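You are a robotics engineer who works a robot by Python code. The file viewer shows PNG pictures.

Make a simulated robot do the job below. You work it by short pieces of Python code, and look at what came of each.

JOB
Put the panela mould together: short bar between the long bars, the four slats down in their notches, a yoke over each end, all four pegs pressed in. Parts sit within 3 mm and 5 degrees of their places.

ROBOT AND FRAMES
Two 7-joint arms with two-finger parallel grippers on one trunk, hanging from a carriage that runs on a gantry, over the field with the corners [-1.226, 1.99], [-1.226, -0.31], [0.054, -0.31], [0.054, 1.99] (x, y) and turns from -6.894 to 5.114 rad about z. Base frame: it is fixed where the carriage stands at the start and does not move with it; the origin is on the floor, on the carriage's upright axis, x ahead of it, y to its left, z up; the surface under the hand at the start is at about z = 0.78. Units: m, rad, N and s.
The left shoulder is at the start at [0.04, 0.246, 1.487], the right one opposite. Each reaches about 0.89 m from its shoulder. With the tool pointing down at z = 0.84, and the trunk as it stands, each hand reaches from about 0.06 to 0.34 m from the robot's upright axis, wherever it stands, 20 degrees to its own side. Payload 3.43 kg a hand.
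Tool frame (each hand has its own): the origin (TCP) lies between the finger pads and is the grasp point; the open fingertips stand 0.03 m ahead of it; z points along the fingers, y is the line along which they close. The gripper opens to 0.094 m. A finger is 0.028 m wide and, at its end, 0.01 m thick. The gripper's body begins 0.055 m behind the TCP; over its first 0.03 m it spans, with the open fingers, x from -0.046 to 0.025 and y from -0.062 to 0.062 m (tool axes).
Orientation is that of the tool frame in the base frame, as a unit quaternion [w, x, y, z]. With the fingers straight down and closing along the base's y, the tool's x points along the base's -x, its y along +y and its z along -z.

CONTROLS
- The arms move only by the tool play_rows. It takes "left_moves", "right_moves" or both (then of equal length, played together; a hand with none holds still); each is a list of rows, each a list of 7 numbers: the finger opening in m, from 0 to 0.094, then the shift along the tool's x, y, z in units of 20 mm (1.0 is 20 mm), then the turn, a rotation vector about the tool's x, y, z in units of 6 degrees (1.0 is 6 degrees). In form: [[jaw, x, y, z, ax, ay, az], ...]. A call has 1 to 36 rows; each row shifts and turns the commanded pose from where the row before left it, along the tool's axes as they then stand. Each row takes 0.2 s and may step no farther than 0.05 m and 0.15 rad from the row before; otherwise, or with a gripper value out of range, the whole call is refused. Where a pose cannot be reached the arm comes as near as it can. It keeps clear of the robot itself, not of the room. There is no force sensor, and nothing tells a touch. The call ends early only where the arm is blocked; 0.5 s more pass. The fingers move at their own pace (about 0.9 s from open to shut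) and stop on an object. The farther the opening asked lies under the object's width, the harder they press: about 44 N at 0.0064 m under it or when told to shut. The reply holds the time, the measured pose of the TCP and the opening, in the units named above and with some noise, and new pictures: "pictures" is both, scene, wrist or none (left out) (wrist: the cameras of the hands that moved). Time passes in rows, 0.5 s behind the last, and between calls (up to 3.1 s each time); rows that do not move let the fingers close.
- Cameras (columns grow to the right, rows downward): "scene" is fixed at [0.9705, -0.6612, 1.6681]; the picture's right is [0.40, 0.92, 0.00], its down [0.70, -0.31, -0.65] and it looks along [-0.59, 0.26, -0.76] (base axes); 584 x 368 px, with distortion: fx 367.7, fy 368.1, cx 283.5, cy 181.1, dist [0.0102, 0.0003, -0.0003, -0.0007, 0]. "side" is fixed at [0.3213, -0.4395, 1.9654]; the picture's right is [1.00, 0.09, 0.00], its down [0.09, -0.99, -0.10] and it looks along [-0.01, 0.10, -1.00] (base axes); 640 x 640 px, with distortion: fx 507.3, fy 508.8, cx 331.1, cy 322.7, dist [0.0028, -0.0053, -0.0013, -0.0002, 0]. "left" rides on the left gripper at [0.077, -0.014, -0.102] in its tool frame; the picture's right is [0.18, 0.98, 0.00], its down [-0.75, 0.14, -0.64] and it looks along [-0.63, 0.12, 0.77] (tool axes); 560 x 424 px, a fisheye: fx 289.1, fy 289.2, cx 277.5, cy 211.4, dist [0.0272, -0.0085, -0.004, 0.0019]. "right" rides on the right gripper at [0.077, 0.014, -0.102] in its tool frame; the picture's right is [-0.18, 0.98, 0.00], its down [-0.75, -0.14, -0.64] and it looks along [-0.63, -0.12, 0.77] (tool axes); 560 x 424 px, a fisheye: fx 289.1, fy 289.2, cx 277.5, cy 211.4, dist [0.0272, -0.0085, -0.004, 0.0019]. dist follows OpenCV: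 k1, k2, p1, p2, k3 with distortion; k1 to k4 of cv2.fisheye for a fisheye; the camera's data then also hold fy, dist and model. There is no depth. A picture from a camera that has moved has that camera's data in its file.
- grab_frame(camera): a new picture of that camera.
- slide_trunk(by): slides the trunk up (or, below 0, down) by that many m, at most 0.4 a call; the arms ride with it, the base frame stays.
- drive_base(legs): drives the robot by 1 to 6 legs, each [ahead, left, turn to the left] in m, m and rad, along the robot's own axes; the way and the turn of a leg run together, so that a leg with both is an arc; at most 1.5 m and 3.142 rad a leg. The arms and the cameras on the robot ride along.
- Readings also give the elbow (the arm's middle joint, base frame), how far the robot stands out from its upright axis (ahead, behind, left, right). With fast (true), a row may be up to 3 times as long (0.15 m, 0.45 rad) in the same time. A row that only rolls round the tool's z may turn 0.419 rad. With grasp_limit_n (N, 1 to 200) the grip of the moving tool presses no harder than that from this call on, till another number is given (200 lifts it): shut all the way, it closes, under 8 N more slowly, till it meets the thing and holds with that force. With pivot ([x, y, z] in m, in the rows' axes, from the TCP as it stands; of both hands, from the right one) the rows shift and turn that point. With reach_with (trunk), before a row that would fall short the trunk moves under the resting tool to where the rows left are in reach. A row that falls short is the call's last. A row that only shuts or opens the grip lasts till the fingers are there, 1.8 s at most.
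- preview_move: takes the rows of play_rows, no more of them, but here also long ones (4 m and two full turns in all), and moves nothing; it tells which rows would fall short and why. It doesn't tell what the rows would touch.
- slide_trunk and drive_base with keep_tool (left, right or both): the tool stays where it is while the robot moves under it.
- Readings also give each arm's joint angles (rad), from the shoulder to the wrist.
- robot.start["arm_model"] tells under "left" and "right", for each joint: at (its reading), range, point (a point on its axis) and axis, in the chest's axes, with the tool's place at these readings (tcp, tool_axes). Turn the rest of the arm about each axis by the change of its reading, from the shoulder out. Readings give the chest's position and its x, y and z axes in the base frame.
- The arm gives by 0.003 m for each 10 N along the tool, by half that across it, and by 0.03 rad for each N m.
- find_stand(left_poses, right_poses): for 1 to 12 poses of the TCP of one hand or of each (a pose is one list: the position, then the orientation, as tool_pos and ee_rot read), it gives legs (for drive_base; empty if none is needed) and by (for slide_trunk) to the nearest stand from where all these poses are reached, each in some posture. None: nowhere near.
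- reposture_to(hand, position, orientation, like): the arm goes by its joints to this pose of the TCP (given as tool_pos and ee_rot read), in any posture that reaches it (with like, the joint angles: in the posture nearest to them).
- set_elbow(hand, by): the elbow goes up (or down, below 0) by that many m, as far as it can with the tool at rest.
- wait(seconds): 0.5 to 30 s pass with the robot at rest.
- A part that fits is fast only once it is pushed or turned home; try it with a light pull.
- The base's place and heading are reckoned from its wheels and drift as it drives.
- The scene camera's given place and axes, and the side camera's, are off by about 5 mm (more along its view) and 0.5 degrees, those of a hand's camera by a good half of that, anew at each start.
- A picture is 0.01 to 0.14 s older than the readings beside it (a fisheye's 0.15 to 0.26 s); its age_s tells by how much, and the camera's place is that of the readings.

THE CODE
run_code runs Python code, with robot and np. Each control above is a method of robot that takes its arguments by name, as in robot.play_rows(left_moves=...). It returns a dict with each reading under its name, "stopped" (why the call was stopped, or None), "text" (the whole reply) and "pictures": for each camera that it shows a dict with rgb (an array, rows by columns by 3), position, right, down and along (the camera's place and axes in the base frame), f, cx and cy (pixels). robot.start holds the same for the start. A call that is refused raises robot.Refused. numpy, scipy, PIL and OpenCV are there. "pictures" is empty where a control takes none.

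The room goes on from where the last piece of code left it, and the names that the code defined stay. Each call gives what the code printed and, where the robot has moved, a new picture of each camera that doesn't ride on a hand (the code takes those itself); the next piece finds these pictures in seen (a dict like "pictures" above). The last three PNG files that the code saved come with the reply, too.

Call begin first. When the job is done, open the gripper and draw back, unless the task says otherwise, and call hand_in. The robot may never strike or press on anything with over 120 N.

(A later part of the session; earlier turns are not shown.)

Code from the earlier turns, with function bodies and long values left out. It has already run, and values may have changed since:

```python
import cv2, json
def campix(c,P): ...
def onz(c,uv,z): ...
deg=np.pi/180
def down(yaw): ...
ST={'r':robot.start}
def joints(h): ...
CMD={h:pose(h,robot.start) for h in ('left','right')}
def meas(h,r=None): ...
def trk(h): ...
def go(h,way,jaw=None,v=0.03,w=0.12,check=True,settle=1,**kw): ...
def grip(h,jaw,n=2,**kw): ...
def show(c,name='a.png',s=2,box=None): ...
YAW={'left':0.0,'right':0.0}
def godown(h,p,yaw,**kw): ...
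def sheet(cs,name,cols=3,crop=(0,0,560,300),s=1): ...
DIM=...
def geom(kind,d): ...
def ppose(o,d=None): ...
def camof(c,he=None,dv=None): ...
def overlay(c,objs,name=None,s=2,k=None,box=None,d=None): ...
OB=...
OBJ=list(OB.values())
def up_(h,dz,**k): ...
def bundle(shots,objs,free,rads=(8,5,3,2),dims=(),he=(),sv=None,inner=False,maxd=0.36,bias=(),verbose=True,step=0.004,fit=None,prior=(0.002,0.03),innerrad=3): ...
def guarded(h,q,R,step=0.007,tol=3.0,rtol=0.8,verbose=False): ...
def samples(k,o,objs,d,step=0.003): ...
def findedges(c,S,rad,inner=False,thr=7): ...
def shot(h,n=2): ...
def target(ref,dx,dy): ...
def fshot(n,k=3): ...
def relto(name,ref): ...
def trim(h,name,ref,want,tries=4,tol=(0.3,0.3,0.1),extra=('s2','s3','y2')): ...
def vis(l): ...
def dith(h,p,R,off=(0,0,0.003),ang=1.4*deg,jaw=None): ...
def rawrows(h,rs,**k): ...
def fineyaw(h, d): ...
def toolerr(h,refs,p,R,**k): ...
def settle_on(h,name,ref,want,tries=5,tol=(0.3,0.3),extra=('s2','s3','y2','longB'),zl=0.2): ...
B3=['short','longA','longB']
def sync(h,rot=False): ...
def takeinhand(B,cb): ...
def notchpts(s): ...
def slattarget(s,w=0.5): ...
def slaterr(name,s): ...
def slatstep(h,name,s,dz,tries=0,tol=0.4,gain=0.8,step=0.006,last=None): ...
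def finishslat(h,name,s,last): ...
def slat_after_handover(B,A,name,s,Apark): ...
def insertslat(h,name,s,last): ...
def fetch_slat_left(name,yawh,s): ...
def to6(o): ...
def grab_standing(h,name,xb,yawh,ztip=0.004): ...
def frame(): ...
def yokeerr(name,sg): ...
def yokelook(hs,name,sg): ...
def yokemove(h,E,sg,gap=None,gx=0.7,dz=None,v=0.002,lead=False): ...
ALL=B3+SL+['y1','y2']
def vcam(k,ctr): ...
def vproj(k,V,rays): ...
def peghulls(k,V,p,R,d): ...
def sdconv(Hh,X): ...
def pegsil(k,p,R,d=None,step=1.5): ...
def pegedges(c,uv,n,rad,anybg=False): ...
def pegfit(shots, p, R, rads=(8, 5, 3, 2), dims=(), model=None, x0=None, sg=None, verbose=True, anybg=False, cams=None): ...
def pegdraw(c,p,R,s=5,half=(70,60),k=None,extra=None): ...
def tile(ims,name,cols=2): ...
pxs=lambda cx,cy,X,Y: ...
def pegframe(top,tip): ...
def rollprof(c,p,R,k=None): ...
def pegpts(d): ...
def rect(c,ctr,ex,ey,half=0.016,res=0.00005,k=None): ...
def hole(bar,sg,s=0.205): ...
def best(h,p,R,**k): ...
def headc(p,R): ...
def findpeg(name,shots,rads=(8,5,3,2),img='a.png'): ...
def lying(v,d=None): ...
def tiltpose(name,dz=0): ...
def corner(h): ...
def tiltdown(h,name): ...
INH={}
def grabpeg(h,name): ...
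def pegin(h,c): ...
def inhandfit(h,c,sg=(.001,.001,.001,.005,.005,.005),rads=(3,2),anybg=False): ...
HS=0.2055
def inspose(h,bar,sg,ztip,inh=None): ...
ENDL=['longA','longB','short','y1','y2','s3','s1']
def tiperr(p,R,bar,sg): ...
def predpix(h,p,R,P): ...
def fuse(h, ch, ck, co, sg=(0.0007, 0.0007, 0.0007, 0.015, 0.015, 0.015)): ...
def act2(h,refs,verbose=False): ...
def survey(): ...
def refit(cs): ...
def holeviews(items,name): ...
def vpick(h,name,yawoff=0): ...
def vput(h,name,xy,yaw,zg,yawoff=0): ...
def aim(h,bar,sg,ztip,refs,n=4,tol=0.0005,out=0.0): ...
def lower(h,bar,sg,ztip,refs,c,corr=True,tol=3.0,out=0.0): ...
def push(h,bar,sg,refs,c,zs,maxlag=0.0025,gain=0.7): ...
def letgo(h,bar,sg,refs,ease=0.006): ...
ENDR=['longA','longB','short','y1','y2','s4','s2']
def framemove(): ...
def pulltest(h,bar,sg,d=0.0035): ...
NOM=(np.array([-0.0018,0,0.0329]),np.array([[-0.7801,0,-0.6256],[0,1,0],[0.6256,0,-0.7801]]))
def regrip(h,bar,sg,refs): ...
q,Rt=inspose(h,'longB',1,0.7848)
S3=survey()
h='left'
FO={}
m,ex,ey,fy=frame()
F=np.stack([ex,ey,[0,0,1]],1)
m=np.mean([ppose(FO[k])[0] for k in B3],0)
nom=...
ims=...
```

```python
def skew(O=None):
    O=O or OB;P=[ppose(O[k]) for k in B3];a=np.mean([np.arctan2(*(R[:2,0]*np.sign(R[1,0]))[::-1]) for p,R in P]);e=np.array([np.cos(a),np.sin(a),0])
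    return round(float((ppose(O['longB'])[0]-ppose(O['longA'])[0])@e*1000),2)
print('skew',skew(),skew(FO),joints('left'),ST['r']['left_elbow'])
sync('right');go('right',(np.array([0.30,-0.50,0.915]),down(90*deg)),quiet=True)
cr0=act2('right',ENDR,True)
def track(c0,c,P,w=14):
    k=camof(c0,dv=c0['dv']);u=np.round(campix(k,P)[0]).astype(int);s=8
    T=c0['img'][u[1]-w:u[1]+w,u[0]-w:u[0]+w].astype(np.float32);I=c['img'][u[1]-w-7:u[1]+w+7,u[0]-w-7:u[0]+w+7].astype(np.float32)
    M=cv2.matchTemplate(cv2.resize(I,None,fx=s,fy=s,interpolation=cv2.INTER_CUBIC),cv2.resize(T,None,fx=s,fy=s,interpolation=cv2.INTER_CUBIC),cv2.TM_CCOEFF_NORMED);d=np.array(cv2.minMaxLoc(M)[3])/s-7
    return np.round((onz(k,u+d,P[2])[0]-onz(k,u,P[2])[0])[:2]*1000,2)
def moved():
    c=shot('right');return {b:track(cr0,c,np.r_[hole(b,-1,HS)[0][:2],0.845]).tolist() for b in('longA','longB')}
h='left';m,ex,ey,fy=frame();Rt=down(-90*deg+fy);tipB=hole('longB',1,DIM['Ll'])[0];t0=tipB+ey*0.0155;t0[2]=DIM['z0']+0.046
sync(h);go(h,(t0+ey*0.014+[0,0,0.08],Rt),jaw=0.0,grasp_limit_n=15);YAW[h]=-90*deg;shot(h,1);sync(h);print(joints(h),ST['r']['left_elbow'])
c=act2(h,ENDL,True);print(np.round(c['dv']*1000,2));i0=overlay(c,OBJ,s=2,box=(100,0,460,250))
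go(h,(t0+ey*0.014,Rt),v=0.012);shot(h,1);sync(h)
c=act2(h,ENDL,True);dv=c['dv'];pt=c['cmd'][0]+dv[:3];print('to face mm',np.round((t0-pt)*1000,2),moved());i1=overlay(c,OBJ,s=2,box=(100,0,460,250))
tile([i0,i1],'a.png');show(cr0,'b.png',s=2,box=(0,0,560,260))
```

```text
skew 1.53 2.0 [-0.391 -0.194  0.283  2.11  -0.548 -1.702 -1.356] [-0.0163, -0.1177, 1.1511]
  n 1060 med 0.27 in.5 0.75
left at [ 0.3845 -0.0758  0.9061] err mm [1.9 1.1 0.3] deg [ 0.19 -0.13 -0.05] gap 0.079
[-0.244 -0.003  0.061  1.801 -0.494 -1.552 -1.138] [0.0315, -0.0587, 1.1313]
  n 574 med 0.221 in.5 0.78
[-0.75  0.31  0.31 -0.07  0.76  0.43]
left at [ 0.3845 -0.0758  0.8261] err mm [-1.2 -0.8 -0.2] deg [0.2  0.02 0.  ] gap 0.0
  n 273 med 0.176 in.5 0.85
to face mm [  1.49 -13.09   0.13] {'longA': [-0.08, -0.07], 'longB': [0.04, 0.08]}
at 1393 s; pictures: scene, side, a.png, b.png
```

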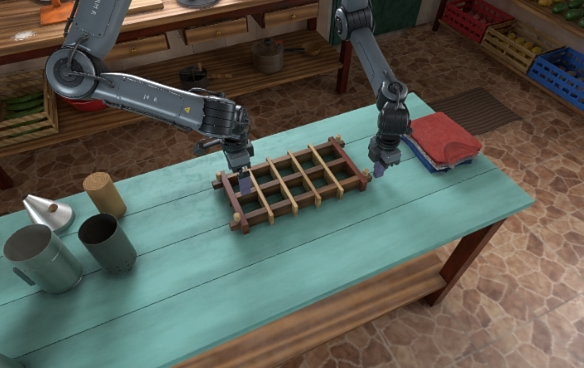

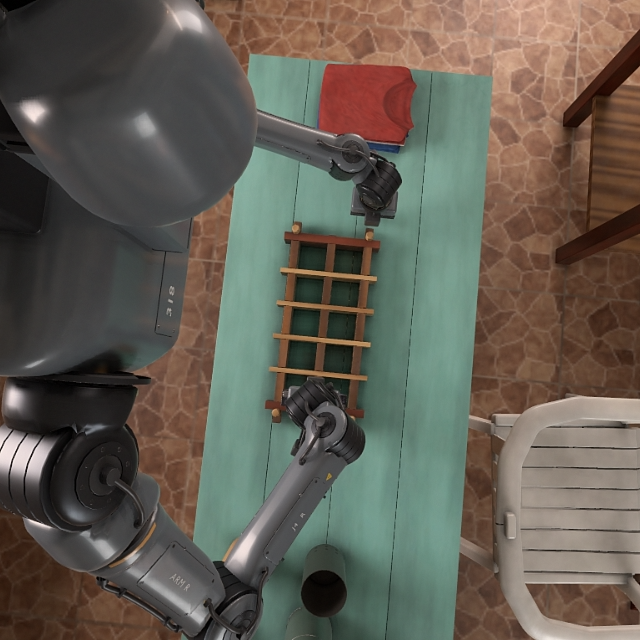

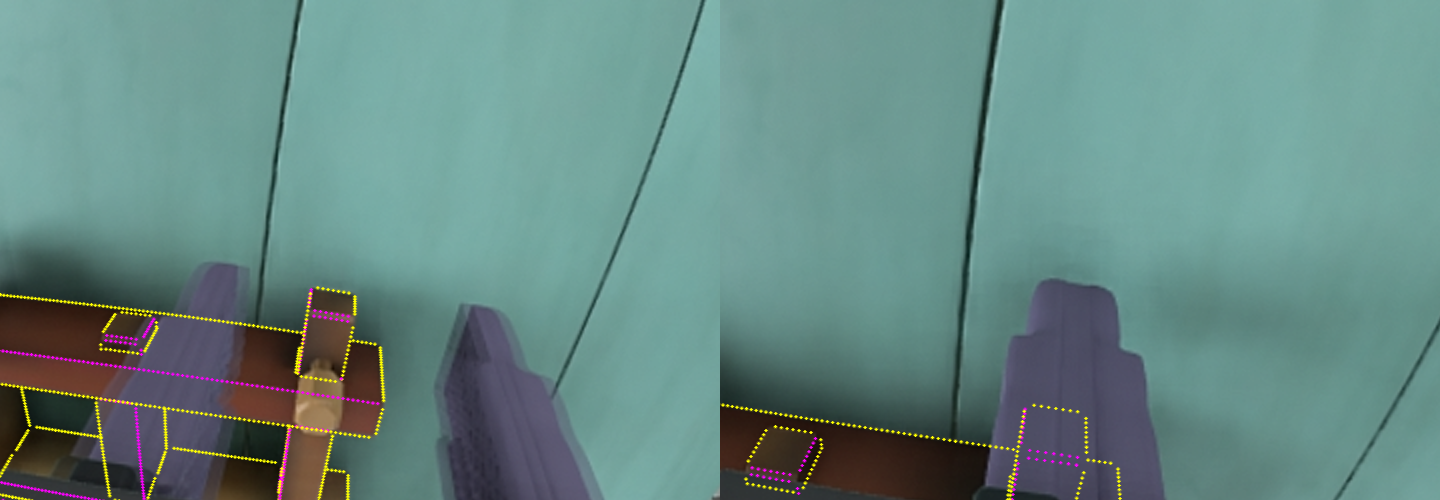

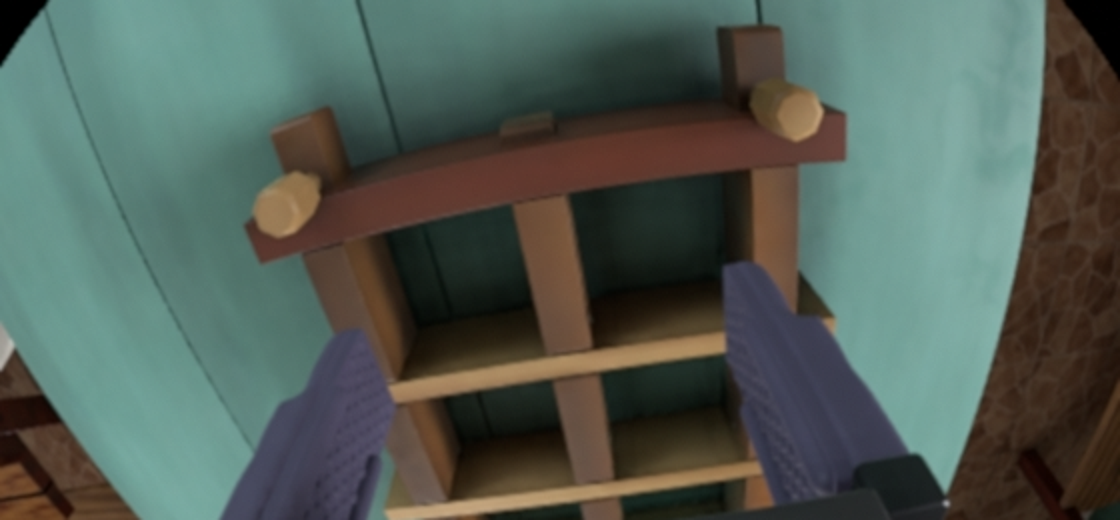

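```python
guarded(h,CMD[h][0]-ey*0.011+[0.0015,0,0],CMD[h][1],step=0.006);shot(h,1);print(moved())
for i in range(9):
    go(h,(CMD[h][0]-ey*0.0012,CMD[h][1]),v=0.002,settle=0,check=False,quiet=True);shot(h,1);mv=moved();rel_=mv['longB'][1]-mv['longA'][1]
    print('past',round(float(-(meas(h)[0]+dv[:3]-t0)@ey*1000),2),mv,round(rel_,2),np.round(trk(h)[:3],1))
    if rel_<-1.2 or mv['longA'][1]<-0.8:break
go(h,(CMD[h][0]+ey*0.012,CMD[h][1]),v=0.006);shot(h,1);print(moved())
sync(h);up_(h,0.11,v=0.02)
```

```text
left guarded to [ 0.3847 -0.0876  0.8259] err [-0.15  0.44  0.54  0.23  0.05 -0.01]
{'longA': [0.0, 0.0], 'longB': [0.04, 0.08]}
past -0.3 {'longA': [-0.0, -0.08], 'longB': [0.04, 0.08]} 0.16 [ 0.2 -0.6  0.9]
past 1.29 {'longA': [-0.08, -0.07], 'longB': [0.04, 0.08]} 0.15 [-0.2 -1.   0.5]
past 2.46 {'longA': [-0.0, -0.08], 'longB': [0.09, -0.03]} 0.05 [ 0.4 -1.  -0.6]
past 2.79 {'longA': [-0.09, -0.23], 'longB': [0.02, -0.65]} -0.42 [ 0.1 -0.1 -0.4]
past 4.12 {'longA': [-0.0, -0.08], 'longB': [0.26, -1.92]} -1.84 [-0.2 -0.2 -0. ]
left at [ 0.3848 -0.0816  0.8259] err mm [ 0.6 -0.8 -0.2] deg [ 0.17 -0.    0.02] gap 0.0
{'longA': [0.0, 0.0], 'longB': [0.3, -1.84]}
left at [ 0.3851 -0.0831  0.9356] err mm [-1.4  0.7 -0.5] deg [ 0.18  0.05 -0.01] gap 0.0
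at 1404 s; pictures: scene, side
```

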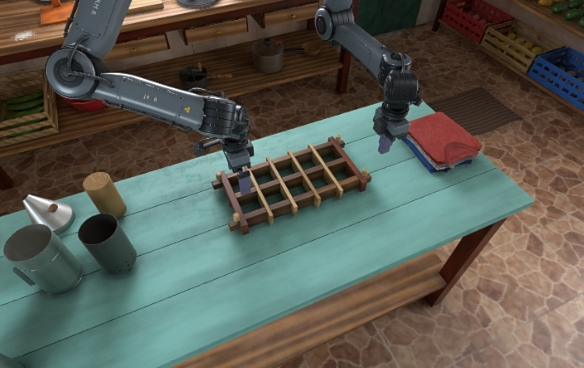

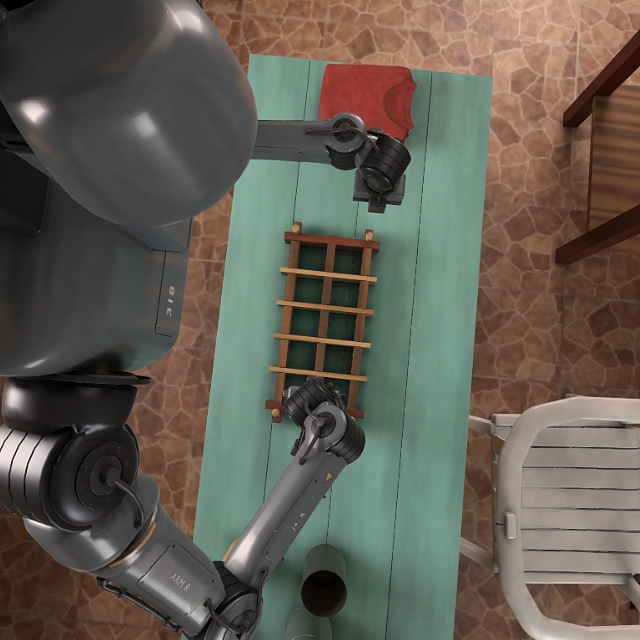

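```python
grip('left',0.094,grasp_limit_n=200)
OB['longB']['v'][1]-=0.0017
for k in('s1','s2','s3','s4','y1','y2','short'):OB[k]['v'][1]-=0.0005
S4=survey();h='left'
for x,y,yw in[(0.42,-0.25,-160),(0.40,-0.38,-160),(0.22,-0.38,0),(0.22,-0.25,0)]:
    try:
        sync(h);godown(h,[x,y,0.92],yw*deg,quiet=True);c=shot(h);c['cmd']=c['meas'];S4.append(c)
    except RuntimeError as e:print('skip',x,y,str(e)[:200])
sync(h);godown(h,[0.33,-0.02,1.0],-90*deg,quiet=True);sync('right');godown('right',[0.33,-0.64,1.03],90*deg,quiet=True)
refit(S4+[fshot('side')])
FO={}
for k in OB:
    p,R=ppose(OB[k]);FO[k]=dict(OB[k],mode='free',v=np.r_[p,0,0,0],R0=R,prior=[.002]*3+[.02]*3)
bundle(S4,list(FO.values()),list(FO.values()),rads=(3,2,1.5),sv=(0.0008,0.003),inner=True,step=0.003)
m,ex,ey,fy=frame();F=np.stack([ex,ey,[0,0,1]],1);m=np.mean([ppose(FO[k])[0] for k in B3],0);print('skew',skew(),skew(FO))
for k in ALL:
    p,R=ppose(FO[k]);e=F.T@(p-m)-np.r_[nom[k],0];X=F.T@R[:,0];yw=(np.arctan2(X[1],X[0])/deg+45)%90-45
    print('%-6s off mm'%k,np.round(e*1000,2),'yaw %.2f tilt %.2f deg'%(yw,np.arccos(abs(R[2,2]))/deg))
ims=[]
for (bar,sg),cs in{('longB',-1):(0,1,5),('longA',-1):(1,0,6),('longA',1):(2,3,7),('longB',1):(3,2,4)}.items():
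    q=hole(bar,sg,HS)[0];p0=np.r_[q[:2],0.8272];sh=[S4[i] for i in cs if i<len(S4)]
    ims+=[pegdraw(x,p0,np.eye(3),s=4,half=(35,35)) for x in sh]
tile(ims,'pegs.png',cols=6)
s=fshot('scene');show(s,'scene2.png',s=2)
print(ST['r']['left_finger_gap'],ST['r']['right_finger_gap'],meas('left')[0],meas('right')[0])
```

```text
left at [ 0.3851 -0.0831  0.9356] err mm [-1.4  0.7 -0.5] deg [ 0.18  0.05 -0.01] gap 0.0939
left at [ 0.23   -0.1769  0.915 ] err mm [ 2.3 -1.   3. ] deg [ 0.18 -0.03 -0.26] gap 0.0939
left at [ 0.33 -0.02  1.  ] err mm [-3.3 -0.9 -0.1] deg [-0.37  0.06  0.29] gap 0.0939
  n 9087 med 0.178 in.5 0.83
{'longA': [0.19, -0.18, 0.0], 'longB': [0.1, -1.09, 0.0], 'short': [0.15, 0.19, 0.0], 'y1': [0.06, -0.15, 0.0], 'y2': [0.12, -0.34, 0.0], 's1': [0.2, -0.1, 0.0], 's2': [0.18, 0.0, 0.0], 's3': [0.23, -0.23, 0.0], 's4': [0.12, 0.03, 0.0]}
  yoke dx [-0.33 -0.32  0.35] gap [ 0.01  0.98 -0.71] dz [0. 0. 0.] yaw -0.12 roll 0.0 frame [ 299.7 -336.9] -0.25
  yoke dx [ 0.53  0.28 -0.36] gap [ 0.7  -0.37  1.2 ] dz [0. 0. 0.] yaw -0.2 roll -0.0 frame [ 299.7 -336.9] -0.25
  slat-notch dx [-0.26 -0.31  0.1 ] dy [ 0.43 -0.77  0.67] dz [0. 0. 0.] yaw -0.1 roll 0.0
  slat-notch dx [0.14 0.04 0.19] dy [ 0.41 -0.77  0.7 ] dz [0. 0. 0.] yaw -0.09 roll 0.0
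  slat-notch dx [0.31 0.15 0.05] dy [ 0.31 -0.87  0.6 ] dz [0. 0. 0.] yaw -0.09 roll 0.0
  slat-notch dx [ 0.35  0.15 -0.21] dy [ 0.36 -0.87  0.56] dz [0. 0. 0.] yaw -0.12 roll -0.0
  n 7289 med 0.182 in.5 0.84
skew -1.08 -1.59
short  off mm [ 0.02  1.36 -0.05] yaw 0.05 tilt 0.09 deg
longA  off mm [-0.08  0.12 -0.12] yaw 0.09 tilt 0.23 deg
longB  off mm [ 0.06 -1.48  0.16] yaw -0.16 tilt 0.21 deg
s4     off mm [-0.2   0.21  0.14] yaw -0.30 tilt 0.07 deg
s2     off mm [0.08 0.15 0.05] yaw -0.27 tilt 0.03 deg
s1     off mm [0.09 0.03 0.02] yaw -0.27 tilt 0.13 deg
s3     off mm [ 0.04 -0.   -0.06] yaw -0.28 tilt 0.12 deg
y1     off mm [-0.16 -0.08 -0.07] yaw -0.12 tilt 0.34 deg
y2     off mm [ 0.12  0.58 -0.28] yaw -0.20 tilt 0.19 deg
0.0939 0.0939 [ 0.3269 -0.0206  1.0004] [ 0.3299 -0.6412  1.031 ]
at 1435 s; pictures: scene, side, pegs.png, scene2.png
```

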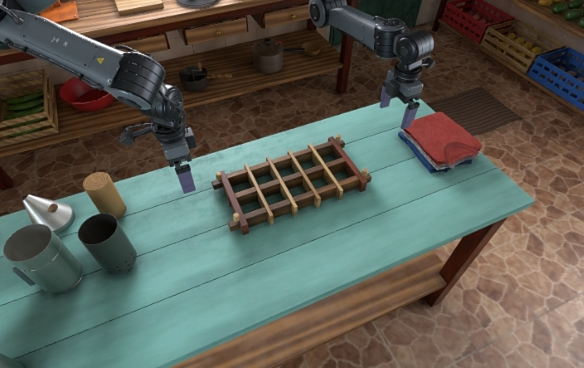

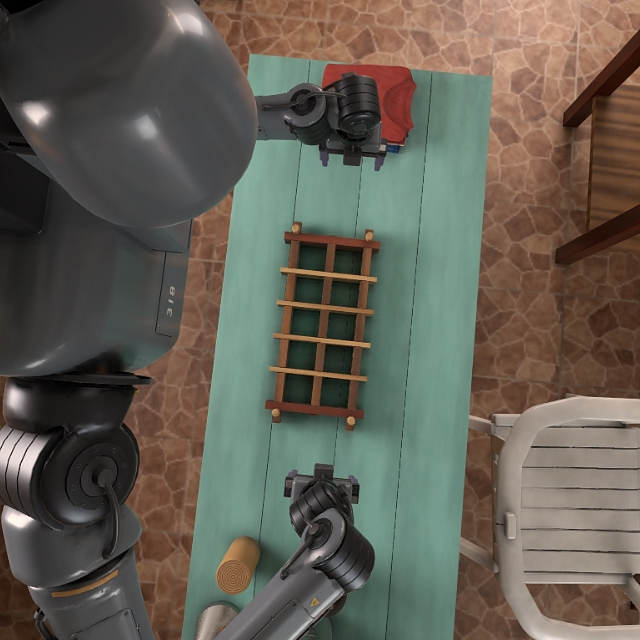

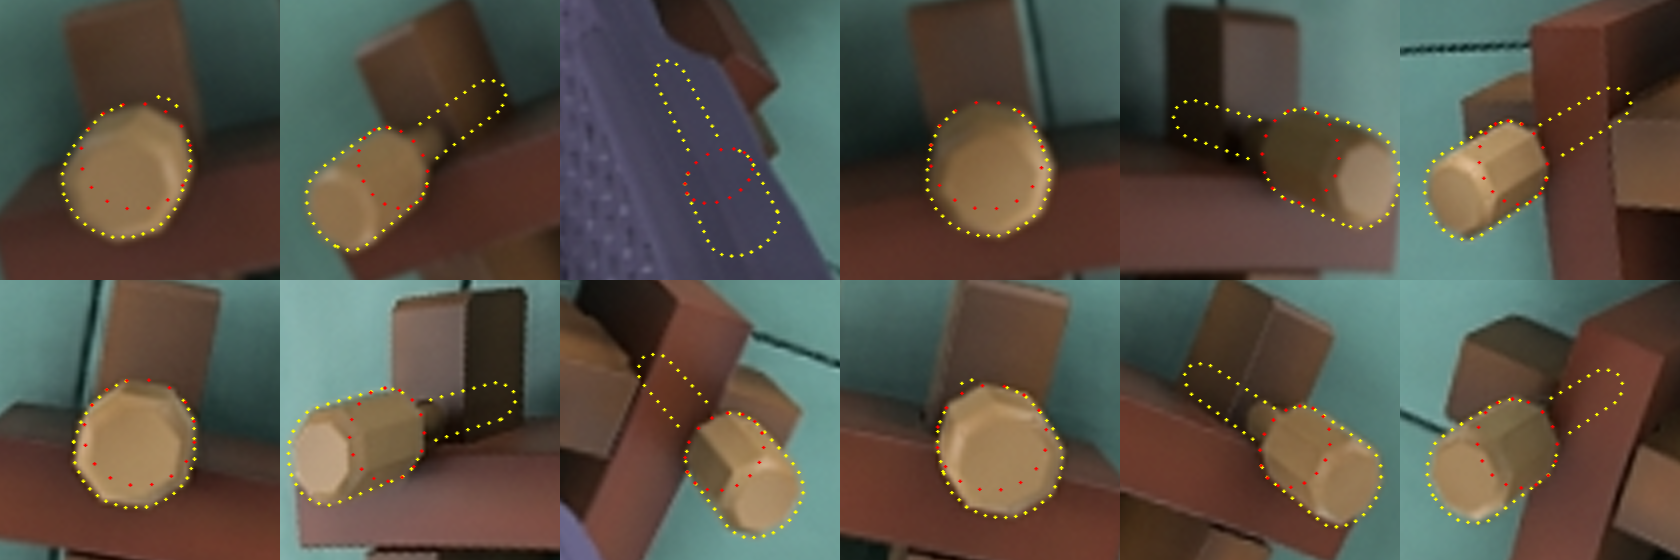

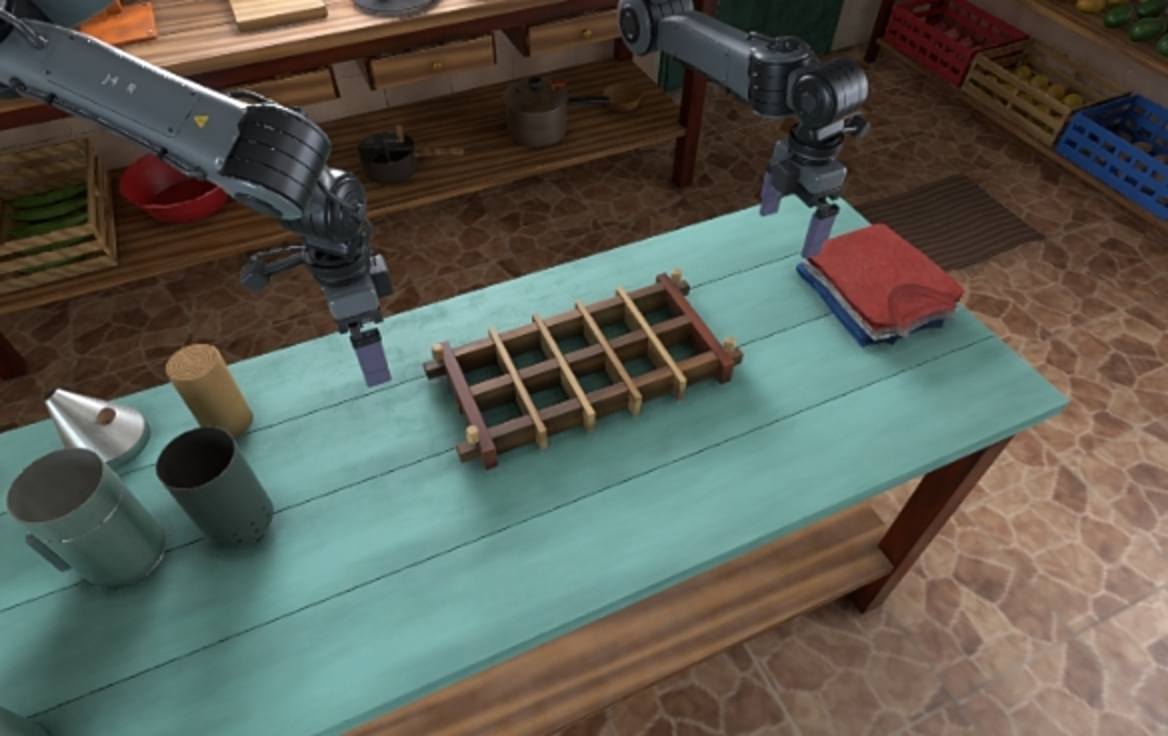

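```python
_fe=findedges
def tipfit(shots,inner):
    global samples
    O={k:dict(OB[k],v=np.array(OB[k]['v'],float)) for k in OB};_s=samples
    def s2(k,o,objs,d,step=0.003):
        S=_s(k,o,objs,d,0.001)
        if not any(o is O[b] for b in B3) or len(S['uv'])==0:return S
        E=geom(o['kind'],d)[0];P=E[S['ei'],0]+S['fr'][:,None]*(E[S['ei'],1]-E[S['ei'],0]);D=E[S['ei'],1]-E[S['ei'],0]
        along=np.abs(D[:,0])/np.linalg.norm(D,axis=1)>0.99
        keep=along|(np.abs(P[:,0])>0.203)
        return {a:b[keep] for a,b in S.items()}
    samples=s2
    try:
        cs=[dict(c) for c in shots];bundle(cs,list(O.values()),[O[k] for k in B3],rads=(4,3,2,1.5),inner=inner,step=0.001,verbose=False,maxd=0.3)
    finally:samples=_s
    m=np.mean([ppose(O[k])[0] for k in('s1','s2','s3','s4')],0)
    return O,skew(O),{k:round(float((ppose(O[k])[0]-ppose(O['longA'])[0])@ey*1000),2) for k in B3}
for nm,S in(('before',S3),('after',S4)):
    for inner in(False,True):
        print(nm,inner,'all',tipfit(S,inner)[1:],'right end',tipfit(S[:2],inner)[1:],'left end',tipfit(S[2:4],inner)[1:])
```

```text
before False all (1.94, {'short': 0.63, 'longA': 0.0, 'longB': 1.98}) right end (1.0, {'short': 0.76, 'longA': 0.0, 'longB': 0.9}) left end (1.77, {'short': 0.95, 'longA': 0.0, 'longB': 1.77})
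before True all (1.93, {'short': 0.96, 'longA': 0.0, 'longB': 1.96}) right end (0.94, {'short': 0.7, 'longA': 0.0, 'longB': 0.9}) left end (1.82, {'short': 0.93, 'longA': 0.0, 'longB': 1.78})
after False all (-0.69, {'short': 0.37, 'longA': 0.0, 'longB': -0.72}) right end (-1.0, {'short': 0.3, 'longA': 0.0, 'longB': -1.06}) left end (-0.21, {'short': 0.36, 'longA': 0.0, 'longB': -0.39})
after True all (-0.68, {'short': 0.34, 'longA': 0.0, 'longB': -0.71}) right end (-0.96, {'short': 0.27, 'longA': 0.0, 'longB': -1.06}) left end (-0.23, {'short': 0.38, 'longA': 0.0, 'longB': -0.38})
at 1435 s; pictures: none, as the robot has not moved
```

Request:
hand_in()

```text
Handed in.
```

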